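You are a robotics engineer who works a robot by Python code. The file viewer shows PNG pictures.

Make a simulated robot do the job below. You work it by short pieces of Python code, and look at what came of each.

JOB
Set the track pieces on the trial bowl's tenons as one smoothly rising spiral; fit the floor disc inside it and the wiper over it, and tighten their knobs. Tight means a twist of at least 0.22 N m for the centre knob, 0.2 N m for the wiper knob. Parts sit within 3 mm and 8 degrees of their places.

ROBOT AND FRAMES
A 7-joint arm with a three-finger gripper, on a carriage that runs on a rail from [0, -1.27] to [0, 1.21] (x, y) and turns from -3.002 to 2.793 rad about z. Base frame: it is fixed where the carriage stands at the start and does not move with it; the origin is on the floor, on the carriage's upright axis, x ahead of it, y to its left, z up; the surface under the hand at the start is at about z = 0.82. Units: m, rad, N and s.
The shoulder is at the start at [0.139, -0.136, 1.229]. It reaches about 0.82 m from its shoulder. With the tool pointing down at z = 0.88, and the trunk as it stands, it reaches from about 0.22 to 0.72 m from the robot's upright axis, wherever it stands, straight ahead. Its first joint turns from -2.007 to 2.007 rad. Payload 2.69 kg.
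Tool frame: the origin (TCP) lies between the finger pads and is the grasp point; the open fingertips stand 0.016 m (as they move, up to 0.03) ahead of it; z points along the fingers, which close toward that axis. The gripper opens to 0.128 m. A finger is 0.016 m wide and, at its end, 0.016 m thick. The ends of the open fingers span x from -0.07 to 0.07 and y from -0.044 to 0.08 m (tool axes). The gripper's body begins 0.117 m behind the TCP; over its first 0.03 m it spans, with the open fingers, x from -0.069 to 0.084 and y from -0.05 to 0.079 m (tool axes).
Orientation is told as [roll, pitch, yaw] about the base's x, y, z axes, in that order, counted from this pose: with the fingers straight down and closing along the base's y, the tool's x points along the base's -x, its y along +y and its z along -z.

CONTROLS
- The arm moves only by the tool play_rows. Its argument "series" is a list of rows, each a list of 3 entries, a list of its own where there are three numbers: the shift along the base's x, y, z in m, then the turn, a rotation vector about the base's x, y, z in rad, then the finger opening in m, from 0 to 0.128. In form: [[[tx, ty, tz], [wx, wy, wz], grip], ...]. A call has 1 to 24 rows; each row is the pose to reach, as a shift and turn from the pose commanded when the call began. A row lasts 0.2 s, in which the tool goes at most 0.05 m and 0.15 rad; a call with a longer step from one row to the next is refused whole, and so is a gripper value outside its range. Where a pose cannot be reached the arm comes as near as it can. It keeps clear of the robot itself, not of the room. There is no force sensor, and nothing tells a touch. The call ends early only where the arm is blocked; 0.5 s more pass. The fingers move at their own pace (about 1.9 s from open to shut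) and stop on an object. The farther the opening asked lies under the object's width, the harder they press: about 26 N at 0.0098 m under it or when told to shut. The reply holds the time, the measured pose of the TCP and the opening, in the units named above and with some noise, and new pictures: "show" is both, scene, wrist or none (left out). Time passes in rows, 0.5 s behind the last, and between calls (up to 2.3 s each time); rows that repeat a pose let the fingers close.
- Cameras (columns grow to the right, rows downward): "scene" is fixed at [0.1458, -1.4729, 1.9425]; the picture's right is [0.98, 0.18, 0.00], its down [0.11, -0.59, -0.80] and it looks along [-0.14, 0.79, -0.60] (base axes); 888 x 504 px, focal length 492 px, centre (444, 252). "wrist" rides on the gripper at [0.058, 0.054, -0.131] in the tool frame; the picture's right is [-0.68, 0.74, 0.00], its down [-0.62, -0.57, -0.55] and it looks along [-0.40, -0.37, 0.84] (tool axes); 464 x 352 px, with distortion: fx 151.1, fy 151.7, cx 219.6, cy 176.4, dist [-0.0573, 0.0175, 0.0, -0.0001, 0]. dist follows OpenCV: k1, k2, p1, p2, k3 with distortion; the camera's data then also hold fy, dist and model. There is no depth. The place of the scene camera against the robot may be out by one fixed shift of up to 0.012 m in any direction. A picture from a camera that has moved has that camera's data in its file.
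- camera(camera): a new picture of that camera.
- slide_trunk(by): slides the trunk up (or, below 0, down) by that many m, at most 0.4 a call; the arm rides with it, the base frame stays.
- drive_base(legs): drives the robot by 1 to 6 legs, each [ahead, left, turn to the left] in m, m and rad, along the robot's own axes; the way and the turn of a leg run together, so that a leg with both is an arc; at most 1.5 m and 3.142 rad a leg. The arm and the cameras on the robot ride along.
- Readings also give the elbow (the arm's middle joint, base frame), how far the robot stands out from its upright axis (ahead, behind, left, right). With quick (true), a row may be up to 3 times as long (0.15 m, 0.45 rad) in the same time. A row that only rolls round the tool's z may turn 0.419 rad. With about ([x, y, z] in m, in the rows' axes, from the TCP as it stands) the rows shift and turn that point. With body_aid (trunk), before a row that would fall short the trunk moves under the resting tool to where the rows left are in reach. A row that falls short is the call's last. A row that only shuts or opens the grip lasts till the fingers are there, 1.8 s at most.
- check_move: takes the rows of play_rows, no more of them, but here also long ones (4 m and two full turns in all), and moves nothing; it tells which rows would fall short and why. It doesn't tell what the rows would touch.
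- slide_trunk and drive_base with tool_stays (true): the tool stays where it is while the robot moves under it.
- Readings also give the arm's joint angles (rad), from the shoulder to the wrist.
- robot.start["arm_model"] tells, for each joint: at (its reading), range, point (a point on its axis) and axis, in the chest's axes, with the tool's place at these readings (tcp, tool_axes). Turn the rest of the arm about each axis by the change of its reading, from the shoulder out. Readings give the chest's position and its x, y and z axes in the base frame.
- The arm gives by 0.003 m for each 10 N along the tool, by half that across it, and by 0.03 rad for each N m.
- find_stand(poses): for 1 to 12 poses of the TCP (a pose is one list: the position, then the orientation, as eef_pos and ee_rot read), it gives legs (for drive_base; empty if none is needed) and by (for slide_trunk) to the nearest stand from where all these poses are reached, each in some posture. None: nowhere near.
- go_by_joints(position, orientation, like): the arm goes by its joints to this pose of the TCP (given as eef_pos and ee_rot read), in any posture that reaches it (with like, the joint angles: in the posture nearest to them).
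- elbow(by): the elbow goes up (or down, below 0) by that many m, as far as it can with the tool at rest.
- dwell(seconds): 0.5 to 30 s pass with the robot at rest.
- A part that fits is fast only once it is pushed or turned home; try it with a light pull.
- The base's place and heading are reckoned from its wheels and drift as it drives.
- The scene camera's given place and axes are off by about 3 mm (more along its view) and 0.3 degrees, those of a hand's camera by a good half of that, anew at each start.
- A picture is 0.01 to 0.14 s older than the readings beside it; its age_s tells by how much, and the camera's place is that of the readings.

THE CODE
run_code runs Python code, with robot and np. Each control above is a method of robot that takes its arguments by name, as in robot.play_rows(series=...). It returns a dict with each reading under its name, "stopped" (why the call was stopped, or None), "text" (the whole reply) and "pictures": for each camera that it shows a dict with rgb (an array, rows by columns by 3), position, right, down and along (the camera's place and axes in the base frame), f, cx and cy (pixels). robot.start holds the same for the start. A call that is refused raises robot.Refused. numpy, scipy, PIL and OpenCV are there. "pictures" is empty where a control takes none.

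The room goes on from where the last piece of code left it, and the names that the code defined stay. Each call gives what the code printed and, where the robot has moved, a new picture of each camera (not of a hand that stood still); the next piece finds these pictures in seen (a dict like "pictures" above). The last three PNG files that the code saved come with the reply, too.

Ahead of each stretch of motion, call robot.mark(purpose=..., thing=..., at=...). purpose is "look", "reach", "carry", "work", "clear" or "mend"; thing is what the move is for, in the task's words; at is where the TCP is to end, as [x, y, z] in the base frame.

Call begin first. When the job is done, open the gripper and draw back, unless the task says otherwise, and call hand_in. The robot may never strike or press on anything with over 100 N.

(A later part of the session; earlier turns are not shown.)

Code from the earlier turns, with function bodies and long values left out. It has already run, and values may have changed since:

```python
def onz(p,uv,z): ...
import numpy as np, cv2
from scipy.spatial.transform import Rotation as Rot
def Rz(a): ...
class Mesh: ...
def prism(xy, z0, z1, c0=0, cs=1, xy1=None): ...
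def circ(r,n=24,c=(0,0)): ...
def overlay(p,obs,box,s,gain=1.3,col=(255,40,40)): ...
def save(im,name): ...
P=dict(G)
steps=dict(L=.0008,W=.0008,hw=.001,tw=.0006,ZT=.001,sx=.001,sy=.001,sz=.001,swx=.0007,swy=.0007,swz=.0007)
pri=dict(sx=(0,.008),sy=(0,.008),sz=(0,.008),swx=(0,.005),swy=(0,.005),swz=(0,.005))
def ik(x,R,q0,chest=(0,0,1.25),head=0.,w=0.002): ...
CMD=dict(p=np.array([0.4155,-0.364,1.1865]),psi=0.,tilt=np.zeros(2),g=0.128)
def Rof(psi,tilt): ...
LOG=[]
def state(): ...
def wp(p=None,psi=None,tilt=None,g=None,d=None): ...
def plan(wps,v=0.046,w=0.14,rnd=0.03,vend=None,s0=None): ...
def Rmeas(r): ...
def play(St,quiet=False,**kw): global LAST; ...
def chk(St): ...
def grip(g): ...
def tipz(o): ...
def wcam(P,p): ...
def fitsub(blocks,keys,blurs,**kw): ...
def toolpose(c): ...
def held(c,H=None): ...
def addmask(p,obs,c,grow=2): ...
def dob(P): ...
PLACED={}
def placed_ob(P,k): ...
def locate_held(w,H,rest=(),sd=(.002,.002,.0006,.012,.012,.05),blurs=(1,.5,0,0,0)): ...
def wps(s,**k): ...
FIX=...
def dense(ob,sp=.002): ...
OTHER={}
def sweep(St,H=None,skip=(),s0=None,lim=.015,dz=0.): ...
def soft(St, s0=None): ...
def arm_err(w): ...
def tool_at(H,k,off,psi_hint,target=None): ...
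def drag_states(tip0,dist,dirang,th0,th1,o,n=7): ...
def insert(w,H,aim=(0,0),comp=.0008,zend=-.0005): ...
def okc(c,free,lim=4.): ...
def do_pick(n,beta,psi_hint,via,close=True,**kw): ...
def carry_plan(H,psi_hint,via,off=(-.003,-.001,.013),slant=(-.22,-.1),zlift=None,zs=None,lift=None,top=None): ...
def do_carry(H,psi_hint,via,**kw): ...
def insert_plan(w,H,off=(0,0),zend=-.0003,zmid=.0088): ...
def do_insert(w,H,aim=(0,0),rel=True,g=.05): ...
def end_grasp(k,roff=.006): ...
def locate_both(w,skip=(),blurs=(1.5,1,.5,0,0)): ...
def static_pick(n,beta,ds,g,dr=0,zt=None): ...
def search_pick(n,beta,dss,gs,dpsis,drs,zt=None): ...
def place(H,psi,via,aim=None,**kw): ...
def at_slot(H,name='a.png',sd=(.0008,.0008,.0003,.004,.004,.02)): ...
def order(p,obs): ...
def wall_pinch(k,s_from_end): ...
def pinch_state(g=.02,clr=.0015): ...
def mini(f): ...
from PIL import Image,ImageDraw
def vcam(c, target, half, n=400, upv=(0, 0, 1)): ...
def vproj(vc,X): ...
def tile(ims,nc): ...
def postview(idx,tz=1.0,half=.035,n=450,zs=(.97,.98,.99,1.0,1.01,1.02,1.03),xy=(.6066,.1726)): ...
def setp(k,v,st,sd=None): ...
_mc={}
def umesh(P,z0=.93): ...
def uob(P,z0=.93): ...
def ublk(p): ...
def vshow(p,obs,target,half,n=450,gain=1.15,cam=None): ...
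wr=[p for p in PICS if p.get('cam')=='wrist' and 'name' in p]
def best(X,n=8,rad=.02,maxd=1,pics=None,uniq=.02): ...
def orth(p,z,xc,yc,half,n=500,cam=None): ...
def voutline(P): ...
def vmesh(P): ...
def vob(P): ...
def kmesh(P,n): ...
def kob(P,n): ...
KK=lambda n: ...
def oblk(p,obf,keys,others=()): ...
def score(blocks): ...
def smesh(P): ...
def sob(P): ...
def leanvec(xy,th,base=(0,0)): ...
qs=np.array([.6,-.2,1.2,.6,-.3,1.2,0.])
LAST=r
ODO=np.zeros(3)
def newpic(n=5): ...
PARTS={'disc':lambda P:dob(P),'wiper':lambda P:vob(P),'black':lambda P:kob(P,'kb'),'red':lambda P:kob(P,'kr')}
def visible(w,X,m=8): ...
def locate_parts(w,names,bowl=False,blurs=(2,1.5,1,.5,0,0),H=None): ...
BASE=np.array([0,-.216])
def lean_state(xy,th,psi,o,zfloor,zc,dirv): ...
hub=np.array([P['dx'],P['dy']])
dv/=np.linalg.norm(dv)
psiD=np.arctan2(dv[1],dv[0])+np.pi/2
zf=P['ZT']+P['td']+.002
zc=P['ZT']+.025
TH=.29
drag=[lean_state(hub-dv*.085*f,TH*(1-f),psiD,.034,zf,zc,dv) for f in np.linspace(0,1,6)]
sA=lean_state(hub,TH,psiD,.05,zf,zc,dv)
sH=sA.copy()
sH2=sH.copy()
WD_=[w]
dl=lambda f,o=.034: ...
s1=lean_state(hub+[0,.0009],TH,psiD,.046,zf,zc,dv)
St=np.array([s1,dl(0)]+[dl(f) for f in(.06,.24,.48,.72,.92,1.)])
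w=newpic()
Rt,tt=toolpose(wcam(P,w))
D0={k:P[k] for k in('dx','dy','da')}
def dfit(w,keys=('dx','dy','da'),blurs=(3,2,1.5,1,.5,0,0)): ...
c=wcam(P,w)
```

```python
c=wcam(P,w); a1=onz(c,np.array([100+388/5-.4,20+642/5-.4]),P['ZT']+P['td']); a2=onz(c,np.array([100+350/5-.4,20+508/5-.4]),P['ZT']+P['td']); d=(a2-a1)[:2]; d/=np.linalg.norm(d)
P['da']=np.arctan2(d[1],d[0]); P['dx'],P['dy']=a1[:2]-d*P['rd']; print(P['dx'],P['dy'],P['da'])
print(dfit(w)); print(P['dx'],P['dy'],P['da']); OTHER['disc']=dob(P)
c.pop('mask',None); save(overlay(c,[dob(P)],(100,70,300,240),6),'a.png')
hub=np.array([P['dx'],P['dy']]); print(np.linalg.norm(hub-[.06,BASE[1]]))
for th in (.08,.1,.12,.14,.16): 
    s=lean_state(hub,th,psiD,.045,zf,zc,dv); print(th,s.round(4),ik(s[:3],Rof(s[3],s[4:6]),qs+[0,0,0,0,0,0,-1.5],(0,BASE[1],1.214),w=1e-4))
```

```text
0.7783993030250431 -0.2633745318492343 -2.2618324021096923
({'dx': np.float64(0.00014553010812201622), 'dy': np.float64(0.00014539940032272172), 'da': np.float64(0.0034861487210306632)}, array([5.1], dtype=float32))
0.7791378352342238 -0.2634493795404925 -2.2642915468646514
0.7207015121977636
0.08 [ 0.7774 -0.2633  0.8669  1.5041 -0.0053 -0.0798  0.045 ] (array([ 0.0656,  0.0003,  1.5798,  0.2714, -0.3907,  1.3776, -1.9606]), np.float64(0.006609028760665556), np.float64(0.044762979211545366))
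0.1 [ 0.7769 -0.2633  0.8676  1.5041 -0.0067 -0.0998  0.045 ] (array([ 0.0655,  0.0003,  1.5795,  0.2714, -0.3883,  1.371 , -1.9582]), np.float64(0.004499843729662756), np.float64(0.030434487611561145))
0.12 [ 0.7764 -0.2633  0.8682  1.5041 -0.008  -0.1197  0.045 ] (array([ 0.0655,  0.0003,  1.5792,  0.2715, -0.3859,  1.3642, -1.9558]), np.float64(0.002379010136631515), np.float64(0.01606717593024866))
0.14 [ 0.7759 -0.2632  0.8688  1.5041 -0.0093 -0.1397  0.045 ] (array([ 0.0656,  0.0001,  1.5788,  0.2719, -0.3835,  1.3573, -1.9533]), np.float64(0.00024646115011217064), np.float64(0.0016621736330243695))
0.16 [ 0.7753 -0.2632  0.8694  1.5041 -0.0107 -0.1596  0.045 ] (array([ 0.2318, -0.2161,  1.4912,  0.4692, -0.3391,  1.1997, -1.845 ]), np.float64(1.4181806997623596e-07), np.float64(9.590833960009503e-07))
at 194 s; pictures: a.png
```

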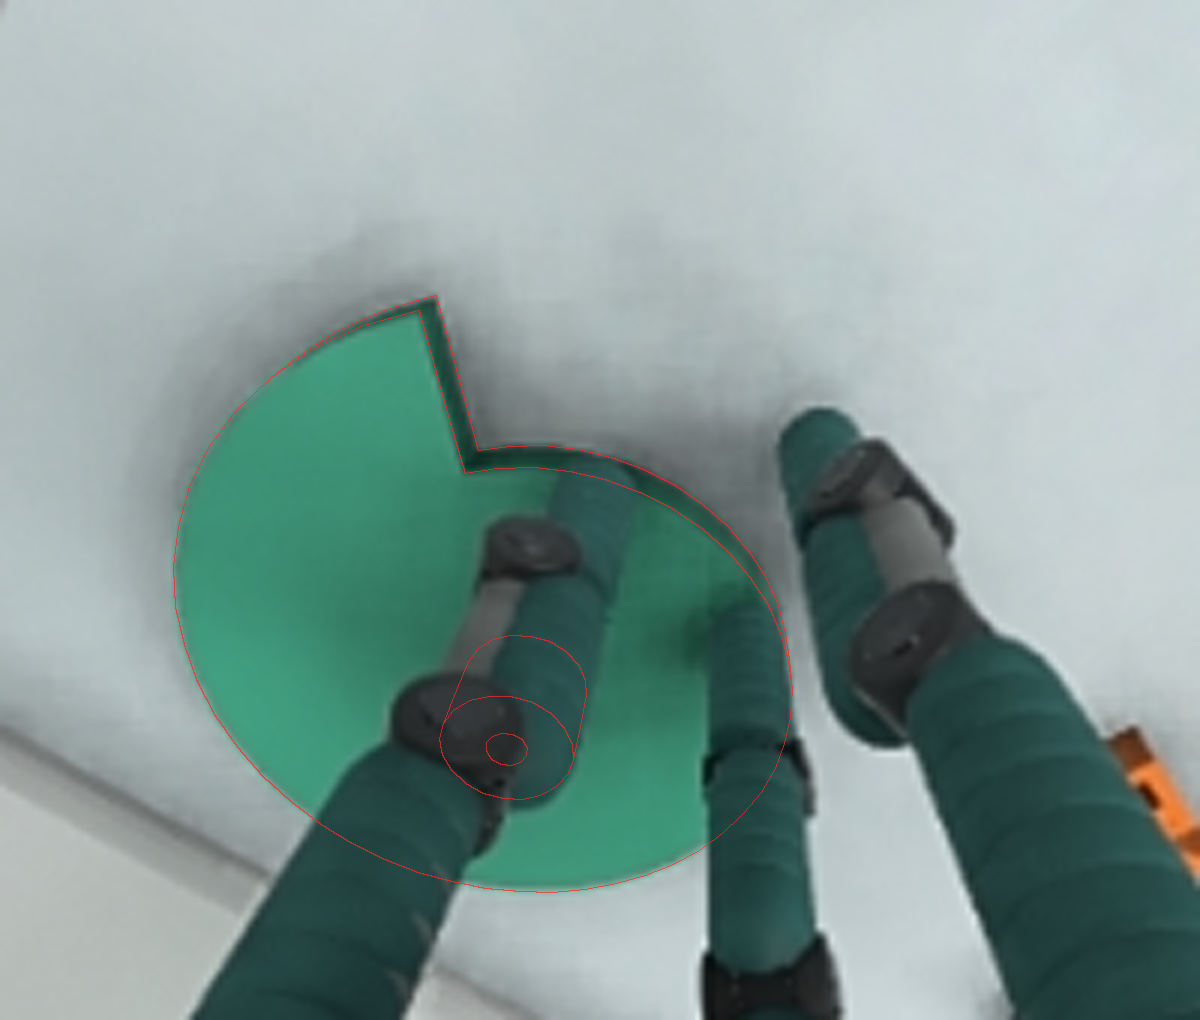

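```python
WD_.append(w); TH2=.2; hb=hub+[0,.0011]; back=np.linalg.norm(hb-state()[:2])
fw=[lean_state(hb-dv*back*(1-f),TH2*f,psiD,.048,zf+.0005,zc,dv) for f in(.08,.35,.7,.94,1.)]
cl=lean_state(hb,TH2,psiD,.034,zf-.0005,zc,dv); cl[6]=.029; cl2=lean_state(hb,TH2,psiD,.029,zf-.0005,zc,dv)
dr=[lean_state(hb-dv*.06*f,TH2*(1-f),psiD,.029,zf-.0005-.0008*f,zc,dv) for f in(.06,.28,.58,.88,1.)]
St=np.array(fw+[cl,cl2]+dr); print(sweep(St[:5]),chk(St))
robot.mark(purpose='mend',thing='floor disc',at=[float(x) for x in St[-1,:3]])
play(St)
w=newpic(); locate_parts(w,['wiper']); arm_err(w)
Rt,tt=toolpose(wcam(P,w)); P['dx'],P['dy']=tt[:2]+dv*.002
print(dfit(w),P['dx'],P['dy'],P['da'],tt)
c=wcam(P,w); c.pop('mask',None); save(overlay(c,[dob(P)],(120,50,320,220),7),'a.png')
```

```text
{'disc': 2.0, 'table': 13.7} every row is in reach
t 196.5 cmd [ 0.7193 -0.2584  0.8625] psi 1.504 | meas-cmd mm [ 2.  -1.8  1.3] rot [-0.    -0.002 -0.002] open 0.0287 q [0.257, -0.248, 1.395, 0.7, -0.339, 1.229, -1.854] 
cam corr [-0.7 -1.  -0.2  0.4  0.   0.7] sd [0.7 0.8 0.8 2.2 3.1 2.6] [7.]
vision-cmd mm [ 0.6 -2.   1.5] mrad [ 3.1 -3.   0.3]
({'dx': np.float64(0.00011364451941004128), 'dy': np.float64(0.00012785271006916888), 'da': np.float64(0.0043907838413242365)}, array([5.7], dtype=float32)) 0.7211184091960804 -0.260193604700751 -2.286046602036753 [ 0.7198 -0.2603  0.864 ]
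at 196 s; pictures: scene, wrist, a.png
```

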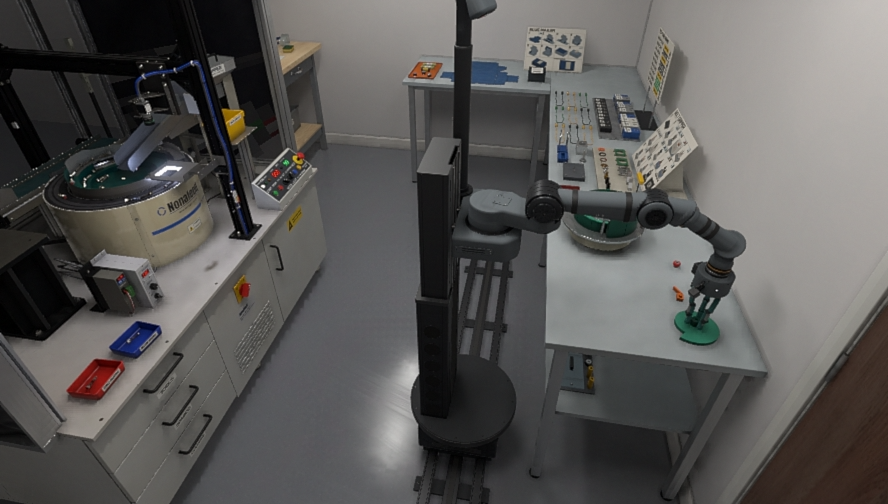

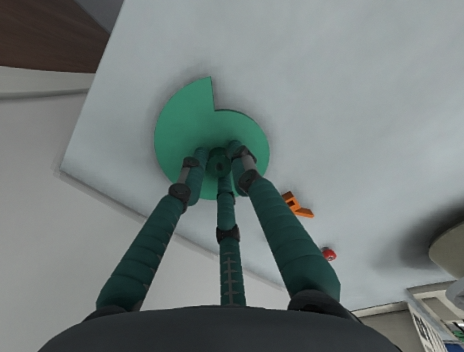

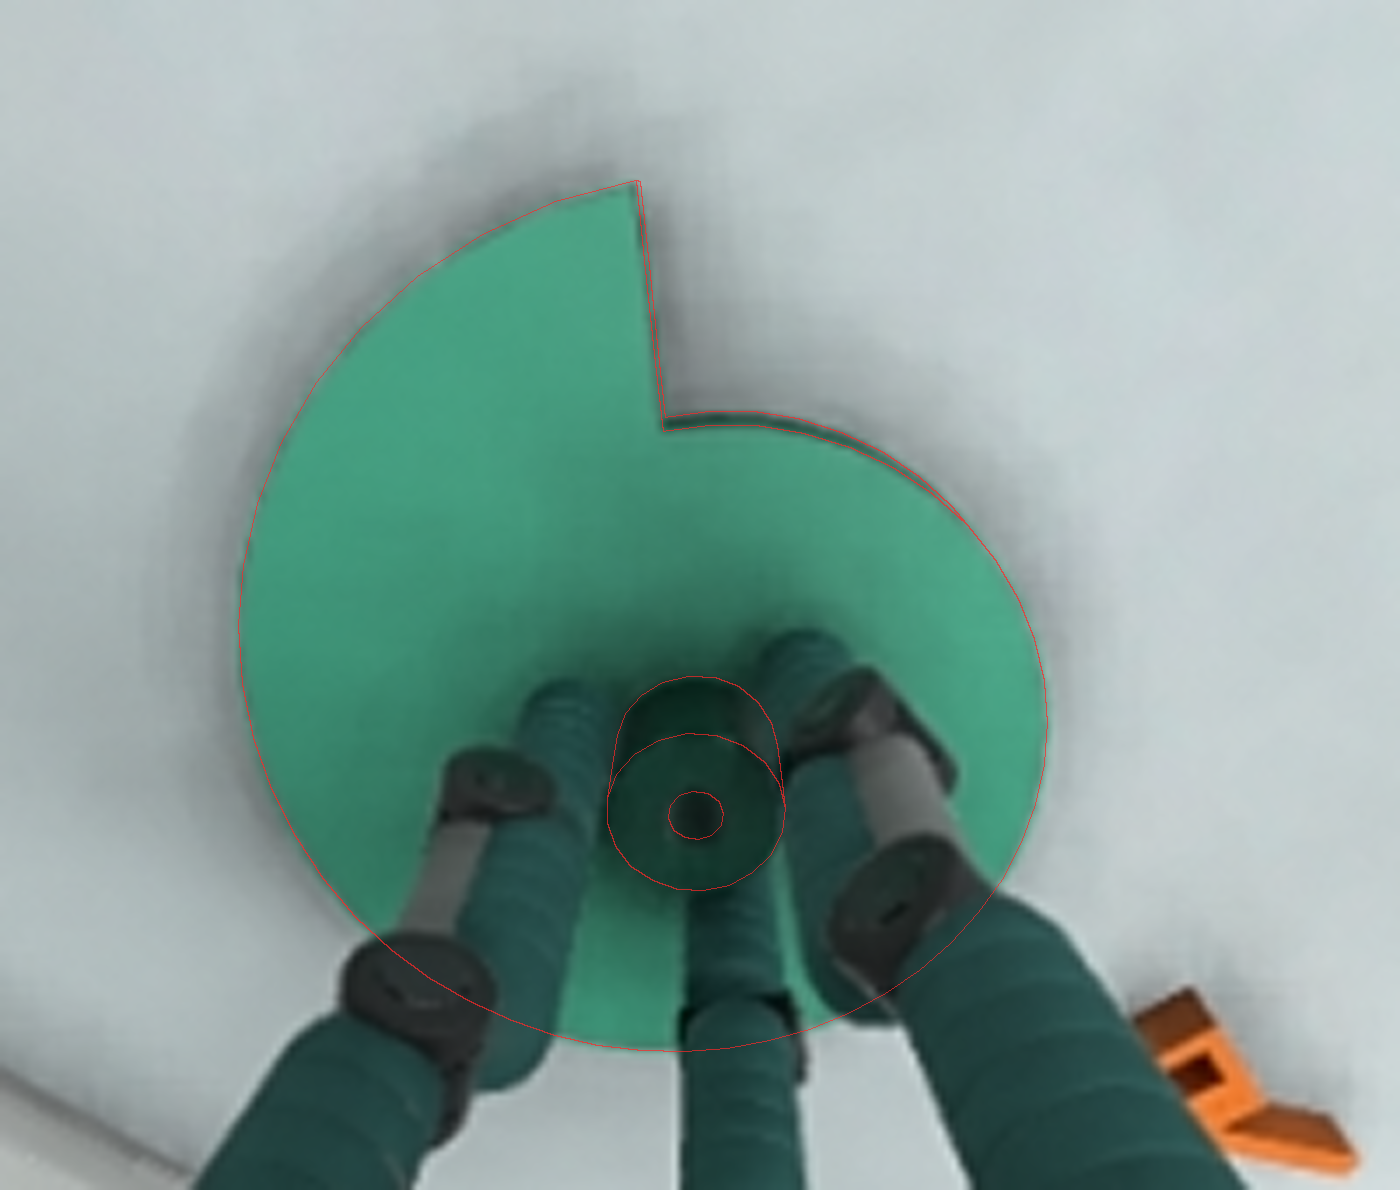

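```python
WD_.append(w)
robot.mark(purpose='reach',thing='floor disc',at=[float(x) for x in CMD['p']])
grip(.016)
w2=newpic(); 
# same camera pose as before closing, apart from reading noise
locate_parts(w2,['wiper']); print(dfit(w2,blurs=(1,.5,0,0)),P['dx'],P['dy'],P['da'],toolpose(wcam(P,w2))[1],LAST['opening'])
WD_.append(w2)
Image.fromarray(tile([vshow(w2,[dob(P)],[P['dx'],P['dy'],P['ZT']+.0337],.02,500,2.5),vshow(w2,[],[P['dx'],P['dy'],P['ZT']+.0337],.02,500,2.5),vshow(WD_[0],[],[D0['dx'],D0['dy'],P['ZT']+.0337],.02,500,2.5)],3)).save('a.png')
```

```text
t 197.2 cmd [ 0.7193 -0.2584  0.8625] psi 1.504 | meas-cmd mm [ 1.9 -1.7  1.2] rot [ 0.002 -0.002  0.001] open 0.0272 q [0.258, -0.248, 1.395, 0.702, -0.339, 1.227, -1.854] 
cam corr [-0.9 -0.5 -0.4  0.   0.5 -0.9] sd [0.6 0.8 0.7 2.4 3.1 2.5] [6.9]
({'dx': np.float64(0.0001127286322144), 'dy': np.float64(0.0001232430162208232), 'da': np.float64(0.00437701564036165)}, array([5.8], dtype=float32)) 0.7193220950783747 -0.25987989640843856 -2.3100965588035463 [ 0.7195 -0.26    0.8636] 0.0272
at 197 s; pictures: scene, wrist, a.png
```

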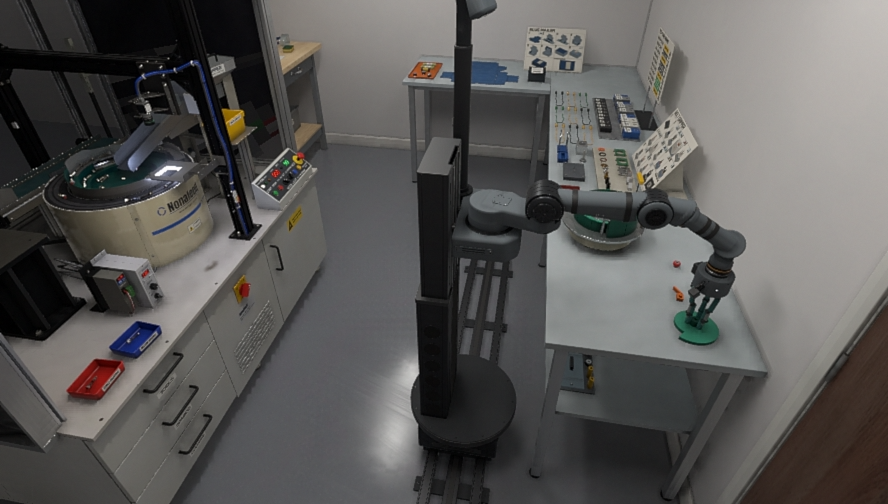

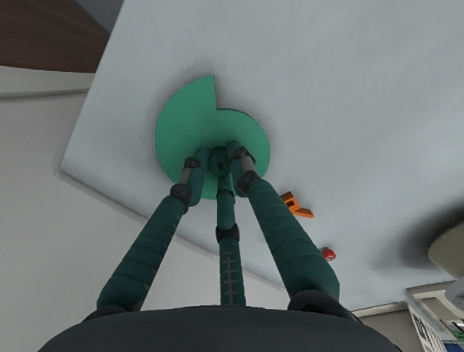

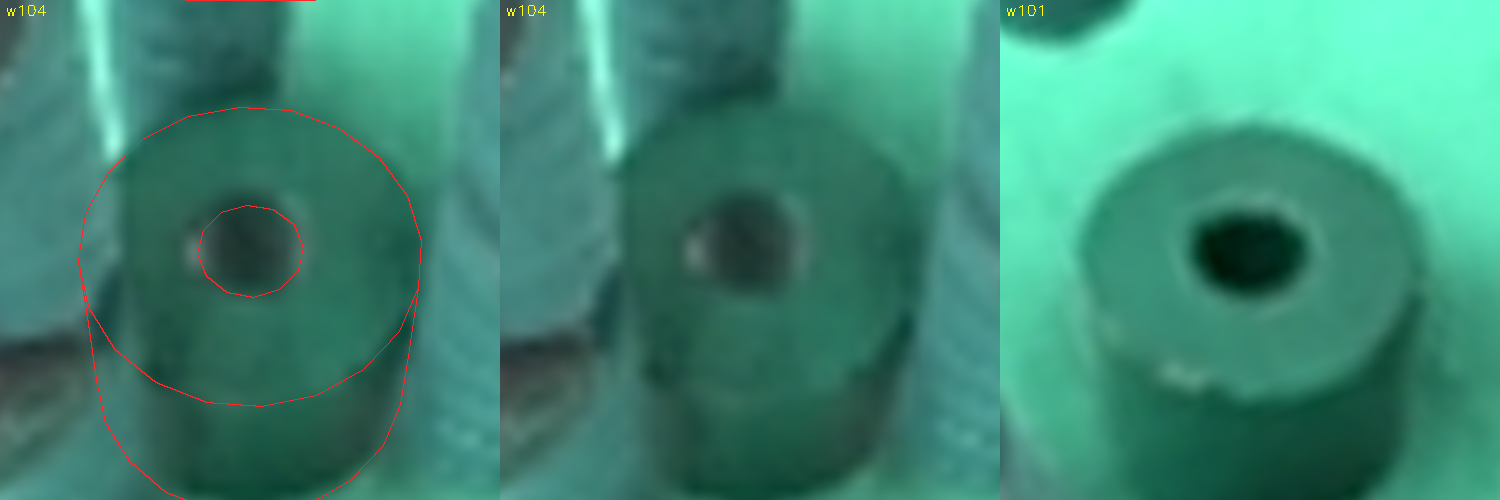

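```python
setp('db',P['b'],.0001); setp('dhole',.0046,.0002); setp('dgap',0,.006); setp('dg2',0,.006)
DG=['rd','db','td','hr','hh','dgap','dg2','dhole']
def dmesh(P):
    key=('d2',)+tuple(round(P[k],7) for k in DG)
    if key not in _mc:
        ph=np.linspace(0,2*np.pi-P['dgap'],73)[::-1]; r=P['rd']+P['db']*ph
        xy=np.c_[r*np.cos(-ph),r*np.sin(-ph)]
        m=Mesh(prism(xy,0,P['td'],0,[1]*72+[5])+prism(circ(P['hr'],24),P['td'],P['hh'],2,3)+[(np.c_[circ(P['dhole'],16),np.full(16,P['hh'])],[0,0,1.],4)]); m.layer=2; _mc[key]=m
    return _mc[key]
def dob(P,s=''): return dmesh(P),Rz(P['da'+s]),np.array([P['dx'+s],P['dy'+s],P['ZT']])
for s,v in [('0',[D0['dx'],D0['dy'],D0['da']]),('1',[.7791,-.2634,-2.264]),('2',[.7211,-.2602,-2.286])]:
    for k,x,st in zip(('dx','dy','da'),v,(.0004,.0004,.008)): setp(k+s,x,st)
for k in('dx','dy'): steps[k]=.0004
steps['da']=.008
for k in ('rd','td','hr','hh'): steps[k]=.0004; pri.pop(k,None)
bl=[]
for p,s in list(zip(WD_,['0','1','2','']))+[(wr[i],'0') for i in (78,54,49,81,82) if visible(wr[i],[D0['dx'],D0['dy'],.83],0) or i in(81,82)]:
    v=dict(p); v['mask']=p['fm'].copy(); bl.append(((lambda v,s:(lambda P,full:(wcam(P,v),[dob(P,s)],1)))(v,s),DG+['dx'+s,'dy'+s,'da'+s]+p['keys']))
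keys=['rd','db','td','hr','hh','dgap','dhole']+[k+s for s in('0','1','2','') for k in('dx','dy','da')]
sd,r=fitsub(bl,keys,(.5,.5,0,0,0)); print({k:(round(P[k],4),round(sd[k],4)) for k in keys},r)
Image.fromarray(tile([vshow(WD_[0],[dob(P,'0')],[P['dx0']-.02,P['dy0']-.02,.83],.075,750,1.2),vshow(w2,[dob(P)],[P['dx']-.02,P['dy']-.02,.83],.075,750,1.2)],2)).save('a.png')
# clearance in the spiral
from scipy.spatial import cKDTree
def disc_clear(dx=0,dy=0,da=0):
    m=dmesh(P); V=m.V[(m.V[:,2]<1e-6)]; V=V@Rz(P['ba']+da).T+[P['cx_']+dx,P['cy_']+dy,0]; out={}
    for k in range(8):
        X=dense(placed_ob(P,k),.0005); X=X[X[:,2]<P['bz']+.01]; out[k]=round(float(cKDTree(X[:,:2]).query(V[:,:2])[0].min()*1000),1)
    return out
for da in(-.02,0,.01,.02,.03,.05,.08): print(da,disc_clear(da=da))
```

```text
{'rd': (np.float64(0.0518), np.float64(0.0001)), 'db': (np.float64(0.005), np.float64(0.0)), 'td': (np.float64(0.0117), np.float64(0.0001)), 'hr': (np.float64(0.0138), np.float64(0.0001)), 'hh': (np.float64(0.0335), np.float64(0.0001)), 'dgap': (np.float64(-0.0013), np.float64(0.0022)), 'dhole': (np.float64(0.0042), np.float64(0.0003)), 'dx0': (np.float64(0.8029), np.float64(0.0001)), 'dy0': (np.float64(-0.2652), np.float64(0.0001)), 'da0': (np.float64(-2.2705), np.float64(0.0023)), 'dx1': (np.float64(0.7791), np.float64(0.0002)), 'dy1': (np.float64(-0.2632), np.float64(0.0001)), 'da1': (np.float64(-2.2598), np.float64(0.0035)), 'dx2': (np.float64(0.7212), np.float64(0.0001)), 'dy2': (np.float64(-0.26), np.float64(0.0001)), 'da2': (np.float64(-2.2842), np.float64(0.0032)), 'dx': (np.float64(0.7194), np.float64(0.0001)), 'dy': (np.float64(-0.2597), np.float64(0.0001)), 'da': (np.float64(-2.3095), np.float64(0.0036))} [ 6.6  5.5  5.6  5.6  8.6  7.3  8.4 13.3 11.5]
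-0.02 {0: 0.5, 1: 1.4, 2: 1.0, 3: 0.5, 4: 0.6, 5: 0.7, 6: 1.0, 7: 0.3}
0 {0: 0.7, 1: 1.3, 2: 0.8, 3: 0.4, 4: 0.4, 5: 0.6, 6: 0.9, 7: 0.3}
0.01 {0: 0.8, 1: 1.3, 2: 0.7, 3: 0.3, 4: 0.5, 5: 0.5, 6: 0.8, 7: 0.1}
0.02 {0: 0.7, 1: 1.1, 2: 0.8, 3: 0.3, 4: 0.2, 5: 0.4, 6: 0.7, 7: 0.0}
0.03 {0: 0.7, 1: 1.1, 2: 0.7, 3: 0.2, 4: 0.5, 5: 0.4, 6: 0.7, 7: 0.1}
0.05 {0: 0.5, 1: 1.0, 2: 0.7, 3: 0.1, 4: 0.5, 5: 0.3, 6: 0.6, 7: 0.1}
0.08 {0: 0.5, 1: 0.8, 2: 0.4, 3: 0.0, 4: 0.1, 5: 0.1, 6: 0.5, 7: 0.1}
at 197 s; pictures: a.png
```

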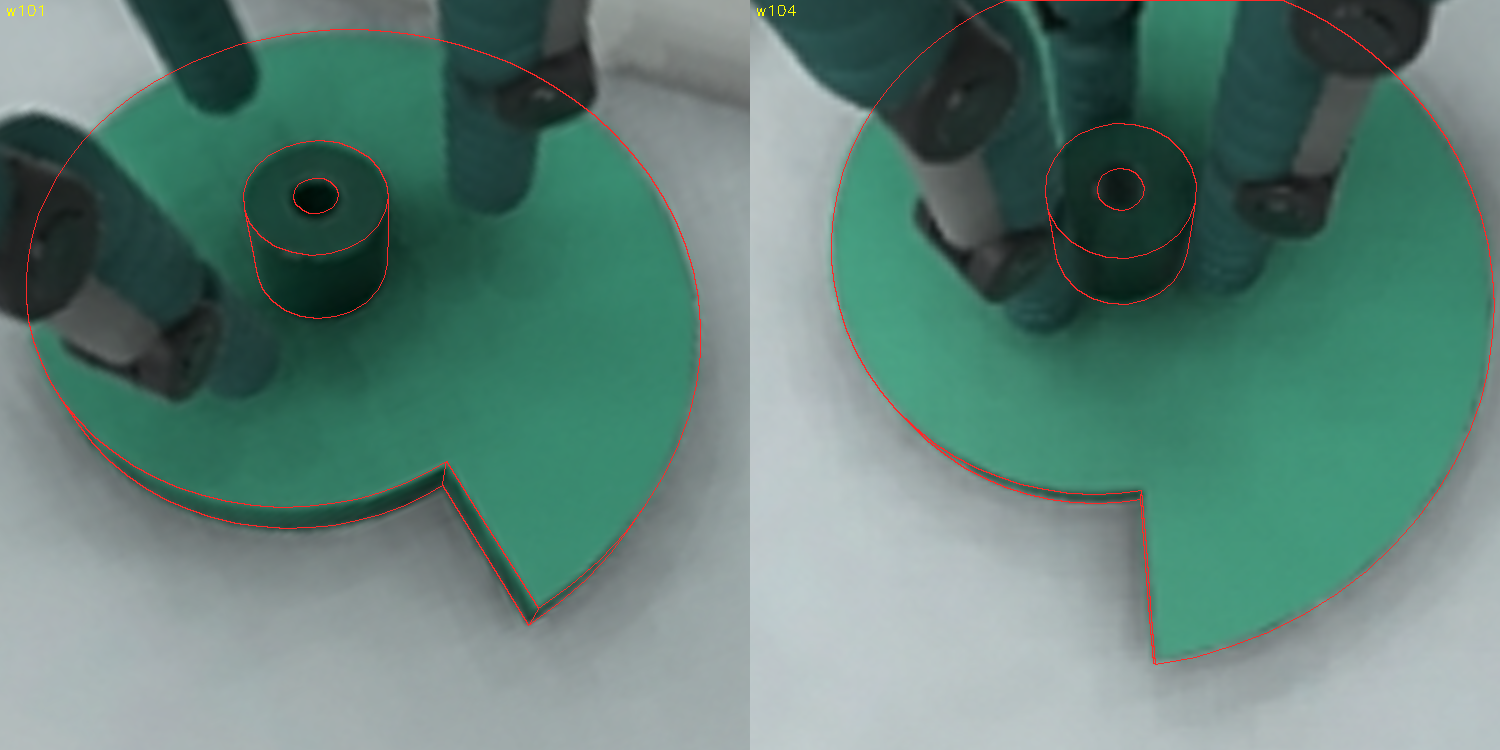

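```python
def hold_of(w,ob,**k):
    Rt,tt=toolpose(wcam(P,w)); m,Rp,tp=ob; return dict(R=Rt.T@Rp,t=Rt.T@(tp-tt),mesh=m,k=0,op=LAST['opening'],**k)
HD=hold_of(w2,dob(P)); print(HD['t'],Rot.from_matrix(HD['R']).as_rotvec()); OTHER.pop('disc'); PARTS.pop('disc')
TD=(Rz(P['ba']),np.array([P['cx_'],P['cy_'],P['bz']]))
tD,psD=tool_at(HD,0,(0,0,0),0,TD); print(tD,psD)
s=state()
St=plan([wp([s[0]-.003,s[1],.91]),wp([.50,-.225,1.05],.25)],rnd=.03); print(len(St),sweep(St,HD),chk(St))
robot.mark(purpose='carry',thing='floor disc',at=[float(x) for x in tD])
play(St)
def drive(dy):
    global LAST
    c0=np.array(LAST['chest position']); e0=np.array(LAST['eef_pos'])
    r=robot.drive_base(legs=[[0,dy,0]]); LAST=r; d=(np.array(r['chest position'])-c0)[1]*.5+(np.array(r['eef_pos'])-e0)[1]*.5
    CMD['p']=CMD['p']+np.array([0,d,0]); BASE[1]+=d; LOG.append((state(),{k:v for k,v in r.items() if k!='pictures'})); print(r['stopped'],d,r['chest position'],r['eef_pos'],r['ee_rot'],r['opening'])
drive(.208)
w=newpic(); pri[w['keys'][1]]=(0,.01); locate_parts(w,list(PARTS),bowl=True,H=HD); arm_err(w)
H2=locate_held(w,HD,[],sd=(.001,.001,.0005,.02,.02,.03)); print(H2.keys())
c=wcam(P,w); c.pop('mask',None); save(overlay(c,[held(c,H2)]+[placed_ob(P,k) for k in range(16)],(100,0,464,260),4),'a.png')
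```

```text
[-0.0002  0.0002  0.043 ] [ 2.965   1.0355 -0.0059]
[0.4642 0.2069 0.942 ] -0.007506651725670999
11 {'table': 12.5} every row is in reach
t 199.9 cmd [ 0.5   -0.225  1.05 ] psi 0.250 | meas-cmd mm [0.5 0.4 2.9] rot [0.002 0.003 0.002] open 0.0272 q [0.668, -0.934, 0.374, 1.963, -0.248, 0.941, -0.236] 
None 0.20625 [-0.0006, -0.0104, 1.2138] [0.5022, -0.0181, 1.0526] [0.0, 0.001, 0.258] 0.0272
cam corr [-2.5  1.  -0.5  1.4 -4.7 -5.7] sd [0.2 0.1 0.1 0.4 0.6 0.6] [0.  9.8 9.  6.7]
vision-cmd mm [-0.2  2.6  1.3] mrad [-1.2 -4.4  2.6]
in-hand change mm/mrad [-0.3 -0.3  0.5 -3.2 -0.8  1.1] sd [0.1 0.1 0.2 4.3 5.  3.5] rms [4.6]
dict_keys(['R', 't', 'mesh', 'k', 'op'])
at 202 s; pictures: scene, wrist, a.png
```

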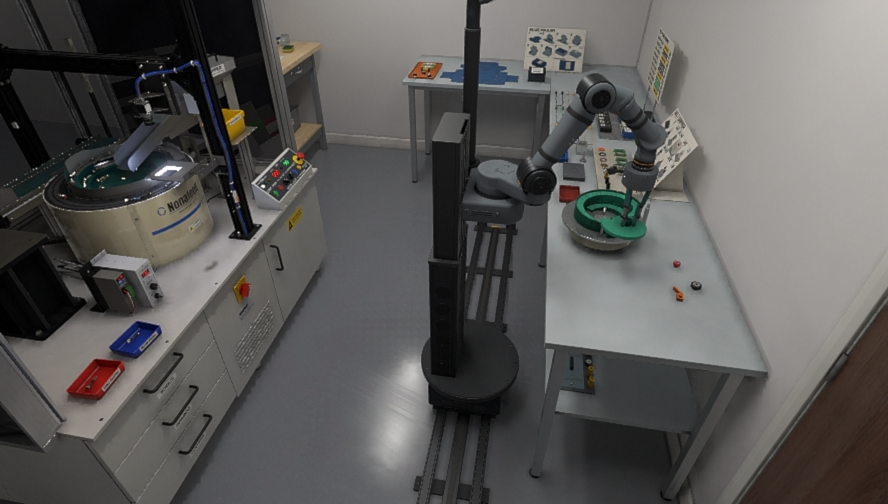

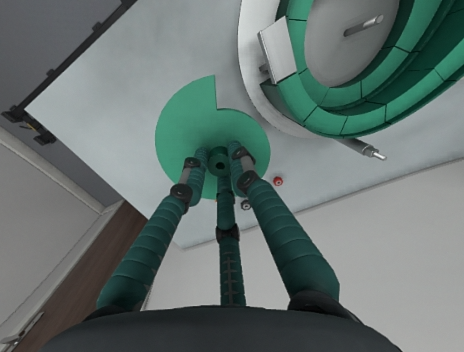

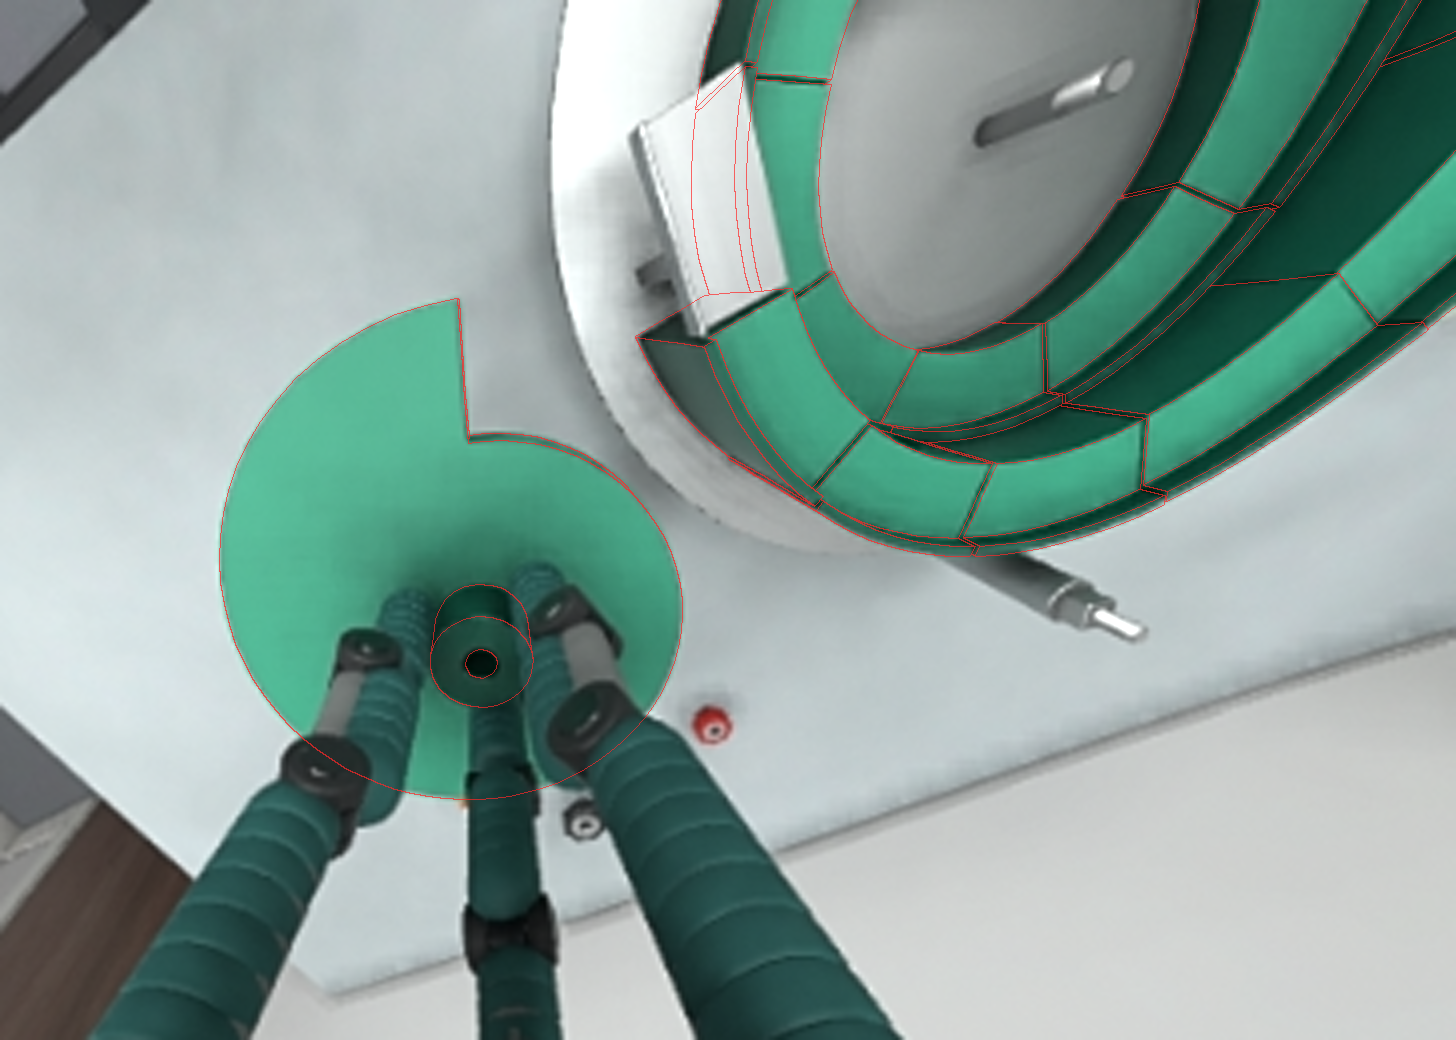

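```python
CMD['p']=CMD['p']+np.array([0,.0025,0]); ODO[:]=[0,0,0]; BASE[1]+=.0025
tH,psD=tool_at(HD,0,(0,0,.0555),0,TD)
St=soft(plan([wp([tH[0],tH[1],1.05],psD),wp(tH)],rnd=.03)); print(len(St),sweep(St,HD),chk(St)); print(St[:,:4].round(3))
play(St)
def locate_ring(w,H,blurs=(1.5,1,.5,0,0),extra=()):
    c=wcam(P,w); u=dict(w); u['mask']=w['fm'].copy(); addmask(u,[FIX[1],FIX[3],FIX[0],FIX[2]]+list(extra),c,2)
    if H is not None: addmask(u,[held(c,H)],c,3)
    obs=[placed_ob(P,k) for k in PLACED]; obs=[o for o in obs if (o[2]-c['position'])@c['along']>.04]
    sd,r=fitsub([(lambda P,full:(wcam(P,u),obs,len(obs)),w['keys'])],w['keys'],blurs); print('cam corr',np.round([P[k]*1000 for k in w['keys']],1),'sd',np.round([sd[k]*1000 for k in w['keys']],1),r)
def terr(w,H,T):
    m,R,t=held(wcam(P,w),H); e=t-T[1]; a=Rot.from_matrix(R@T[0].T).as_rotvec(); print('held - target (base) mm',(e*1000).round(2),'mrad',(a*1000).round(1)); return e,a
def ring(P): return [placed_ob(P,k) for k in PLACED]
def shw(w,obs,box=(100,0,364,240),s=5,name='a.png',gain=1.3):
    c=wcam(P,w); c.pop('mask',None); obs=[o for o in obs if (o[2]+[0,0,0 if o[2][2]>.5 else .95]-c['position'])@c['along']>.04]; save(overlay(c,obs,box,s,gain),name)
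w=newpic(); locate_ring(w,HD); arm_err(w); H2=locate_held(w,HD,ring(P),sd=(.0005,.0005,.0003,.006,.006,.02)); terr(w,HD,TD); terr(w,H2,TD); shw(w,ring(P)+[held(wcam(P,w),H2)])
```

```text
8 {'held-p8': 7.2, 'held-p7': 10.7, 'held-p6': 14.6} every row is in reach
[[ 0.496  0.006  1.05   0.225]
 [ 0.489  0.05   1.05   0.174]
 [ 0.482  0.094  1.05   0.123]
 [ 0.475  0.138  1.05   0.072]
 [ 0.468  0.182  1.05   0.021]
 [ 0.464  0.207  1.02  -0.008]
 [ 0.464  0.207  1.001 -0.008]
 [ 0.464  0.207  0.998 -0.008]]
t 203.8 cmd [0.4642 0.2069 0.9975] psi -0.008 | meas-cmd mm [ 1.2 -0.8  1.5] rot [0.003 0.004 0.006] open 0.0272 q [0.257, -1.037, 0.571, 1.881, -0.201, 0.805, 0.569] 
cam corr [-0.6  1.2 -0.7 -0.7  0.2 -5.7] sd [0.1 0.1 0.1 0.5 0.5 0.5] [8.2]
vision-cmd mm [0.4 0.4 1.1] mrad [-0.3  4.4  0.9]
in-hand change mm/mrad [-0.4 -0.3  0.3 -0.4 -1.   3.7] sd [0.1 0.1 0.2 3.7 4.3 3.3] rms [5.9]
held - target (base) mm [ 0.24  0.33 56.59] mrad [1.9 7.7 0.9]
held - target (base) mm [ 0.63  0.05 56.26] mrad [ 2.3  6.7 -2.8]
at 204 s; pictures: scene, wrist, a.png
```

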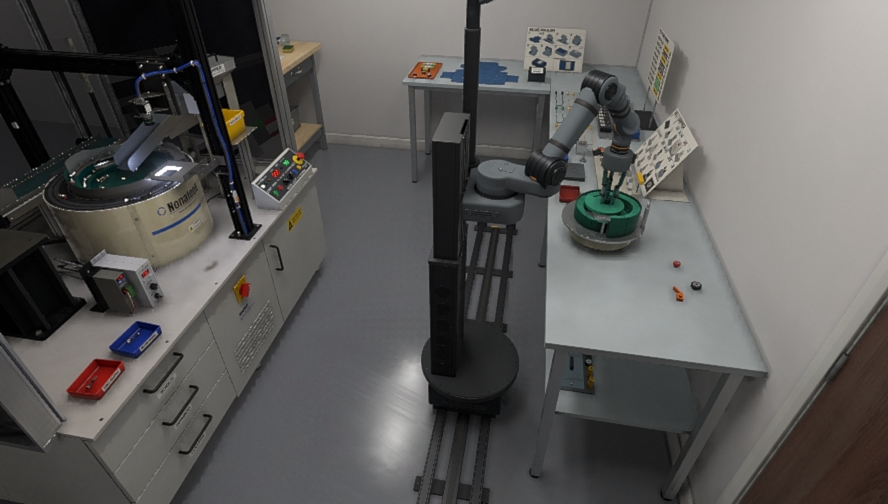

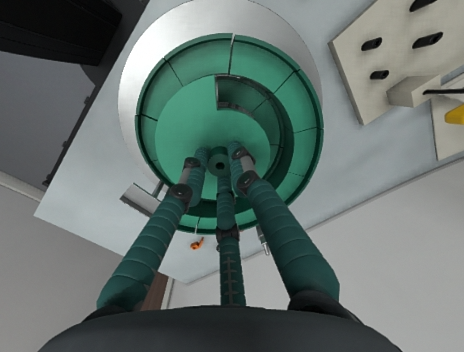

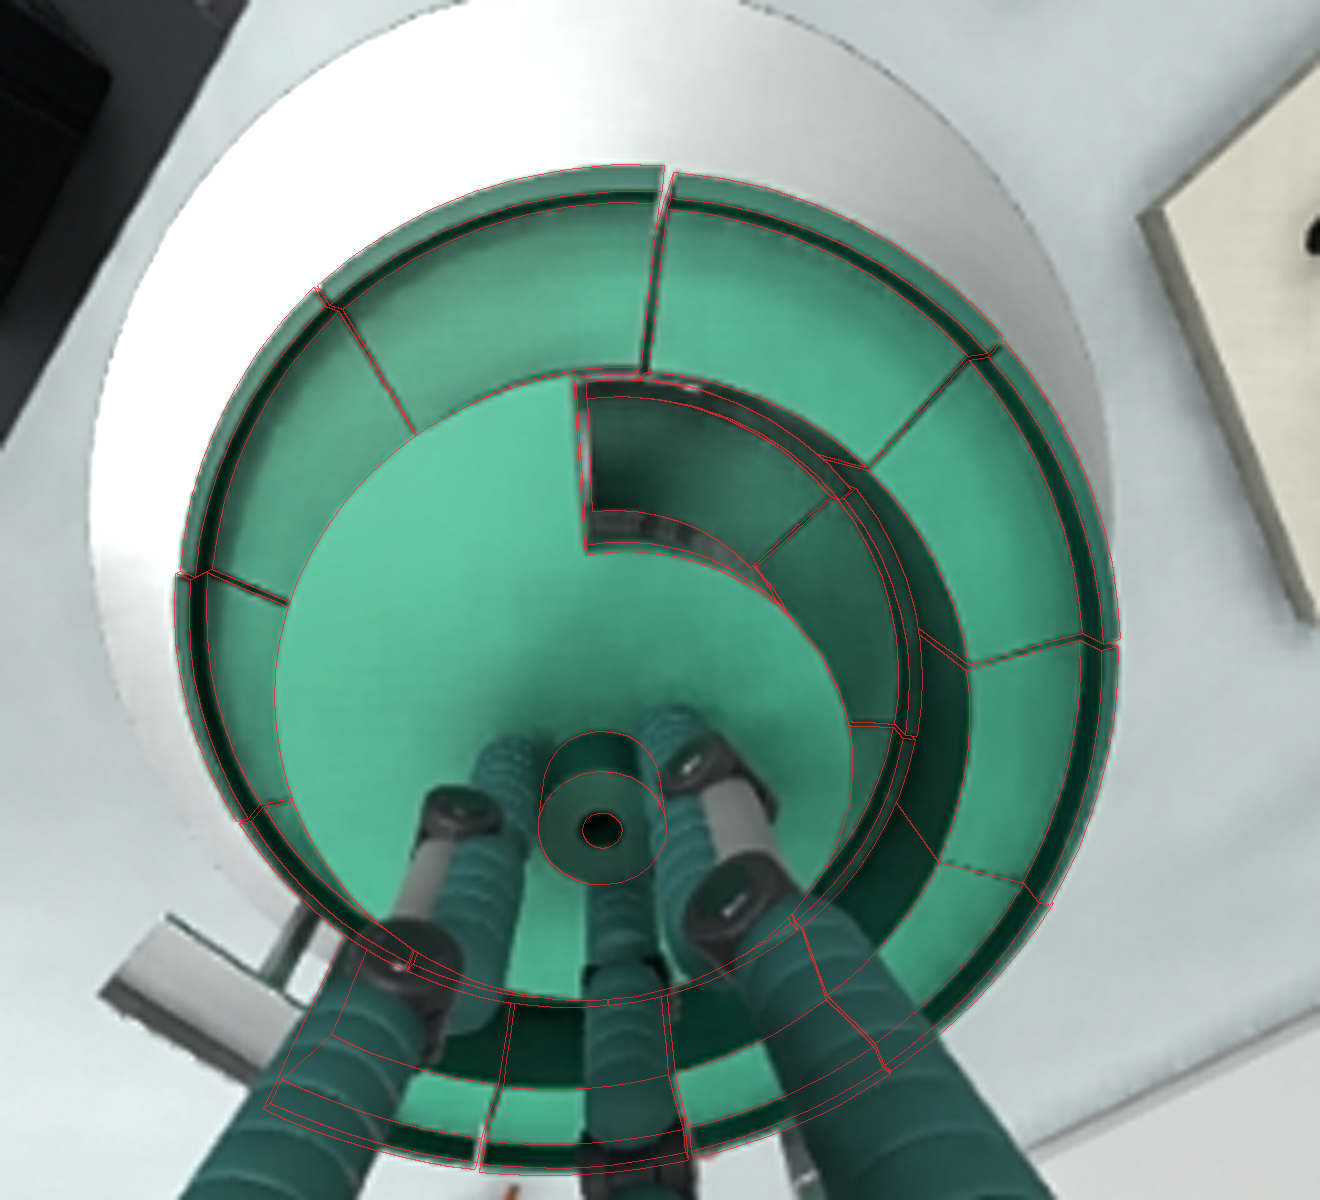

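```python
def dev():
    return (np.array(LAST['eef_pos'])-CMD['p'])*1000, Rot.from_matrix(Rmeas(LAST)@Rof(CMD['psi'],CMD['tilt']).T).as_rotvec()*1000
s0=state(); d0,a0=dev(); sT=s0.copy(); sT[5]-=.004; sT[0]-=.004*.043*1; sT[2]-=.0565+.0003
print(Rof(sT[3],sT[4:6])@HD['t']+sT[:3]-(Rof(s0[3],s0[4:6])@HD['t']+s0[:3]))
zs_=[.012,.026]
for dz in zs_:
    a=state(); b=sT.copy(); b[2]=s0[2]-dz; play([a+(b-a)*.55,b]); d,an=dev(); print(dz,(d-d0).round(1),(an-a0).round(1))
    if d[2]-d0[2]>2.2: break
w=newpic(); locate_ring(w,HD); arm_err(w); H2=locate_held(w,HD,ring(P),sd=(.0008,.0008,.0008,.015,.015,.02)); terr(w,HD,TD); terr(w,H2,TD); shw(w,[],(130,40,330,220),7)
```

```text
[ 0.      0.     -0.0568]
t 204.5 cmd [0.464  0.2069 0.9855] psi -0.008 | meas-cmd mm [ 0.7 -3.2  1.4] rot [ 0.004 -0.001  0.01 ] open 0.0272 q [0.265, -1.052, 0.595, 1.901, -0.194, 0.744, 0.599] 
0.012 [-0.5 -2.4 -0.1] [ 0.9 -5.   4. ]
t 205.5 cmd [0.464  0.2069 0.9715] psi -0.008 | meas-cmd mm [ 0.8 -3.1  2.6] rot [ 0.006 -0.001  0.01 ] open 0.0272 q [0.272, -1.059, 0.63, 1.911, -0.178, 0.689, 0.613] 
0.026 [-0.4 -2.3  1.1] [ 2.9 -5.   4. ]
cam corr [-0.4  1.1  0.8 -1.8  3.7 -5.3] sd [0.1 0.1 0.  0.4 0.4 0.4] [8.6]
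vision-cmd mm [-0.  -0.7  1. ] mrad [1.4 1.4 3.9]
in-hand change mm/mrad [-0.5 -0.3  0.7 -1.2 -8.8 -0.7] sd [0.1 0.1 0.3 5.8 6.7 3.3] rms [7.5]
held - target (base) mm [-0.1  -0.64 30.45] mrad [3.6 0.6 3.9]
held - target (base) mm [ 0.41 -0.9  29.74] mrad [ 4.8 -8.2  4.7]
at 205 s; pictures: scene, wrist, a.png
```

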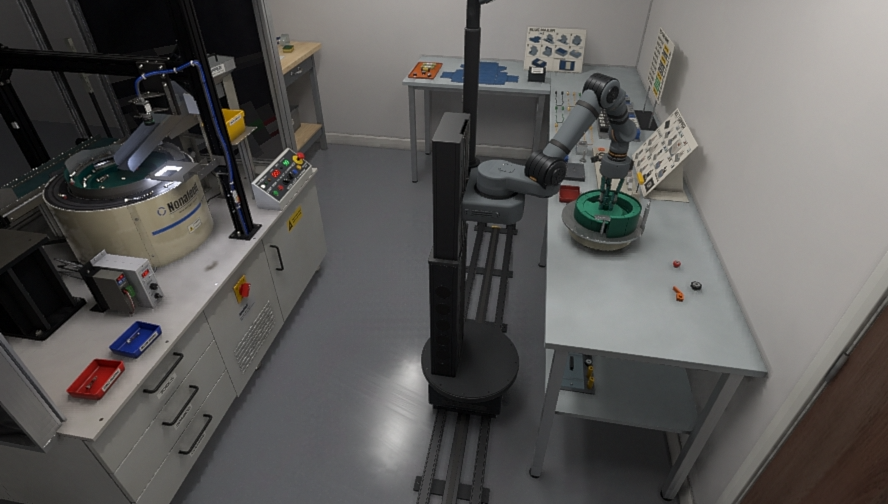

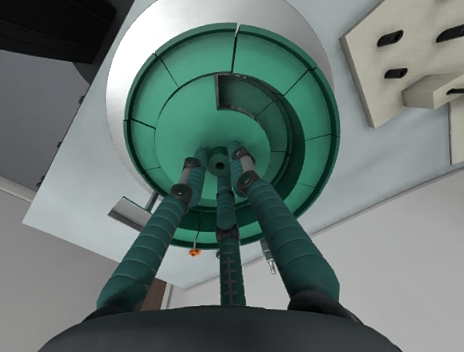

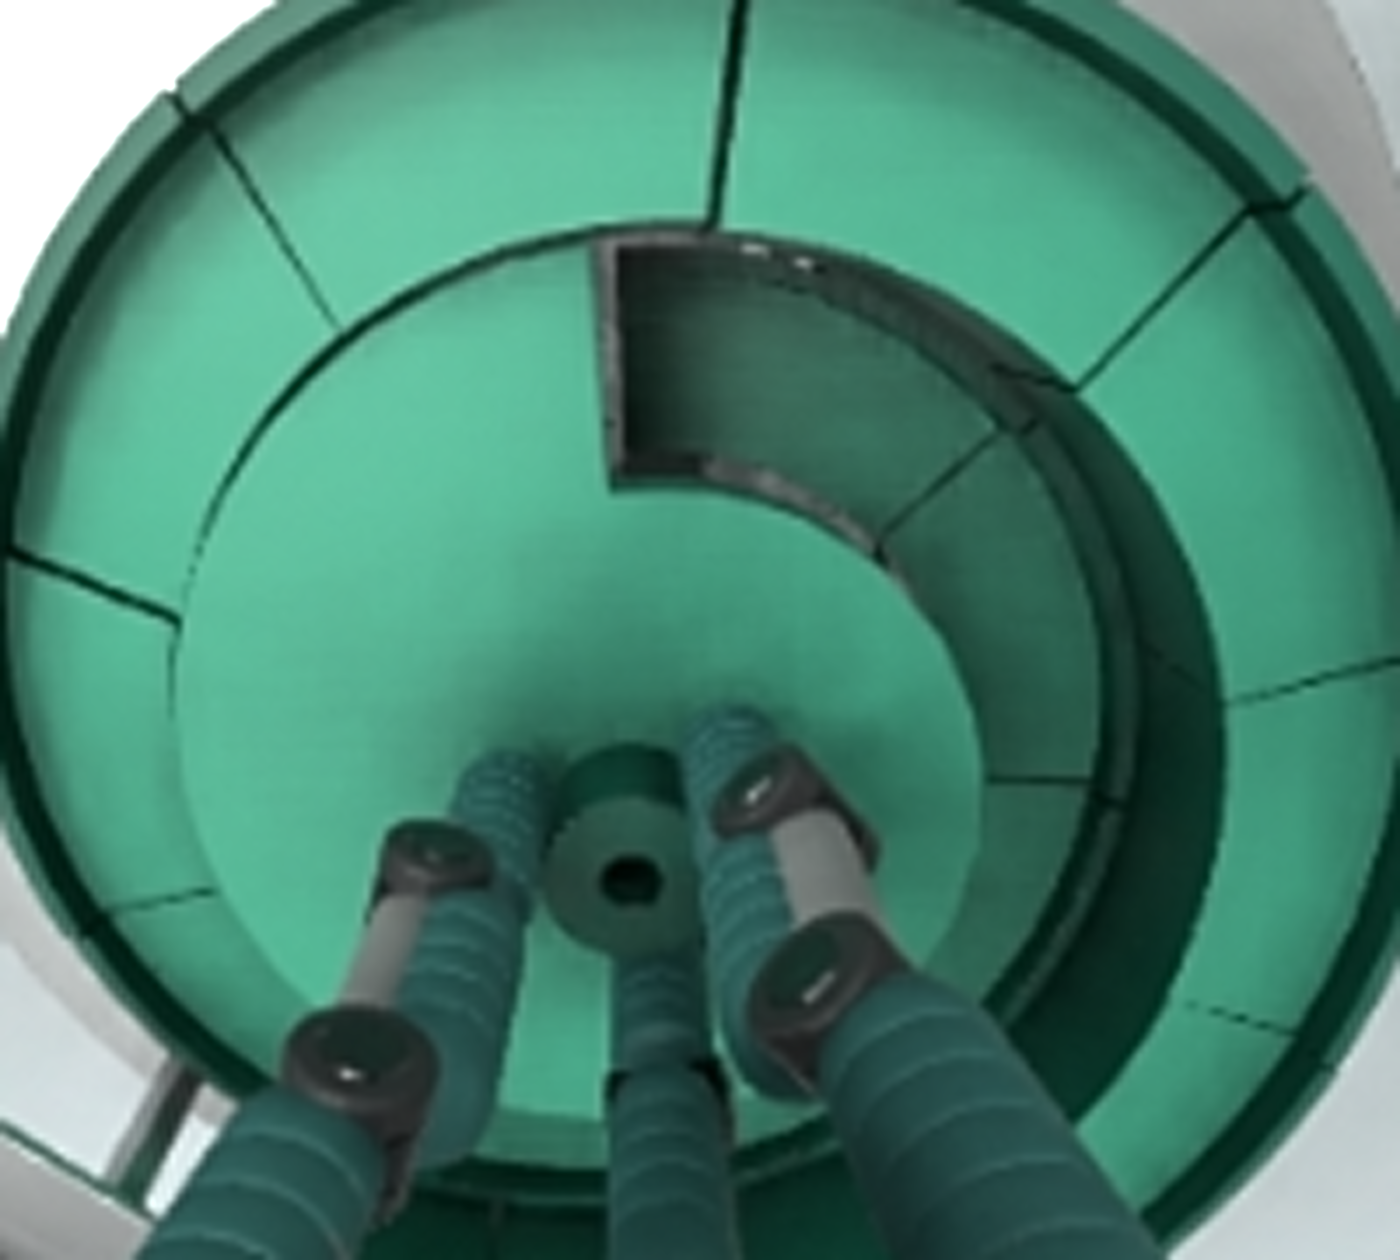

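```python
d0,a0=dev(); sT=state(); sT[1]+=.0014; sT[3]-=.004; z0=sT[2]
for dz in (.014,.0305):
    a=state(); b=sT.copy(); b[2]=z0-dz; m_=b.copy(); m_[2]=a[2]+(b[2]-a[2])*(.3 if dz<.02 else .6); play([m_,b]); d,an=dev(); print(dz,(d-d0).round(1),(an-a0).round(1))
    if d[2]-d0[2]>2.2: break
w=newpic(); locate_ring(w,HD); arm_err(w); H2=locate_held(w,HD,ring(P),sd=(.0008,.0008,.0008,.015,.015,.02)); terr(w,HD,TD); terr(w,H2,TD); shw(w,[],(130,40,330,220),7)
```

```text
t 206.2 cmd [0.464  0.2083 0.9575] psi -0.012 | meas-cmd mm [ 1.4 -3.8  1.9] rot [ 0.004 -0.001  0.014] open 0.0272 q [0.272, -1.061, 0.67, 1.908, -0.166, 0.649, 0.625] 
0.014 [ 0.6 -0.7 -0.7] [-2. -0.  4.]
t 207.0 cmd [0.464  0.2083 0.941 ] psi -0.012 | meas-cmd mm [ 2.1 -2.2  3.6] rot [0.002 0.001 0.012] open 0.0272 q [0.272, -1.061, 0.716, 1.902, -0.155, 0.606, 0.639] 
0.0305 [1.3 0.9 1. ] [-4.  2.  2.]
cam corr [-1.3  1.1 -0.7 -0.7  0.7 -3.3] sd [0.  0.  0.  0.3 0.3 0.3] [7.8]
vision-cmd mm [ 0.8 -1.1  2. ] mrad [-1.7  3.   5.9]
in-hand change mm/mrad [-0.4 -0.5  0.9 -7.5 -8.3  1.1] sd [0.1 0.1 0.2 4.5 5.6 6.8] rms [10.3]
held - target (base) mm [0.67 0.26 0.97] mrad [0.5 2.2 1.9]
held - target (base) mm [ 1.09 -0.22  0.04] mrad [ 7.9 -6.2  0.8]
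at 207 s; pictures: scene, wrist, a.png
```

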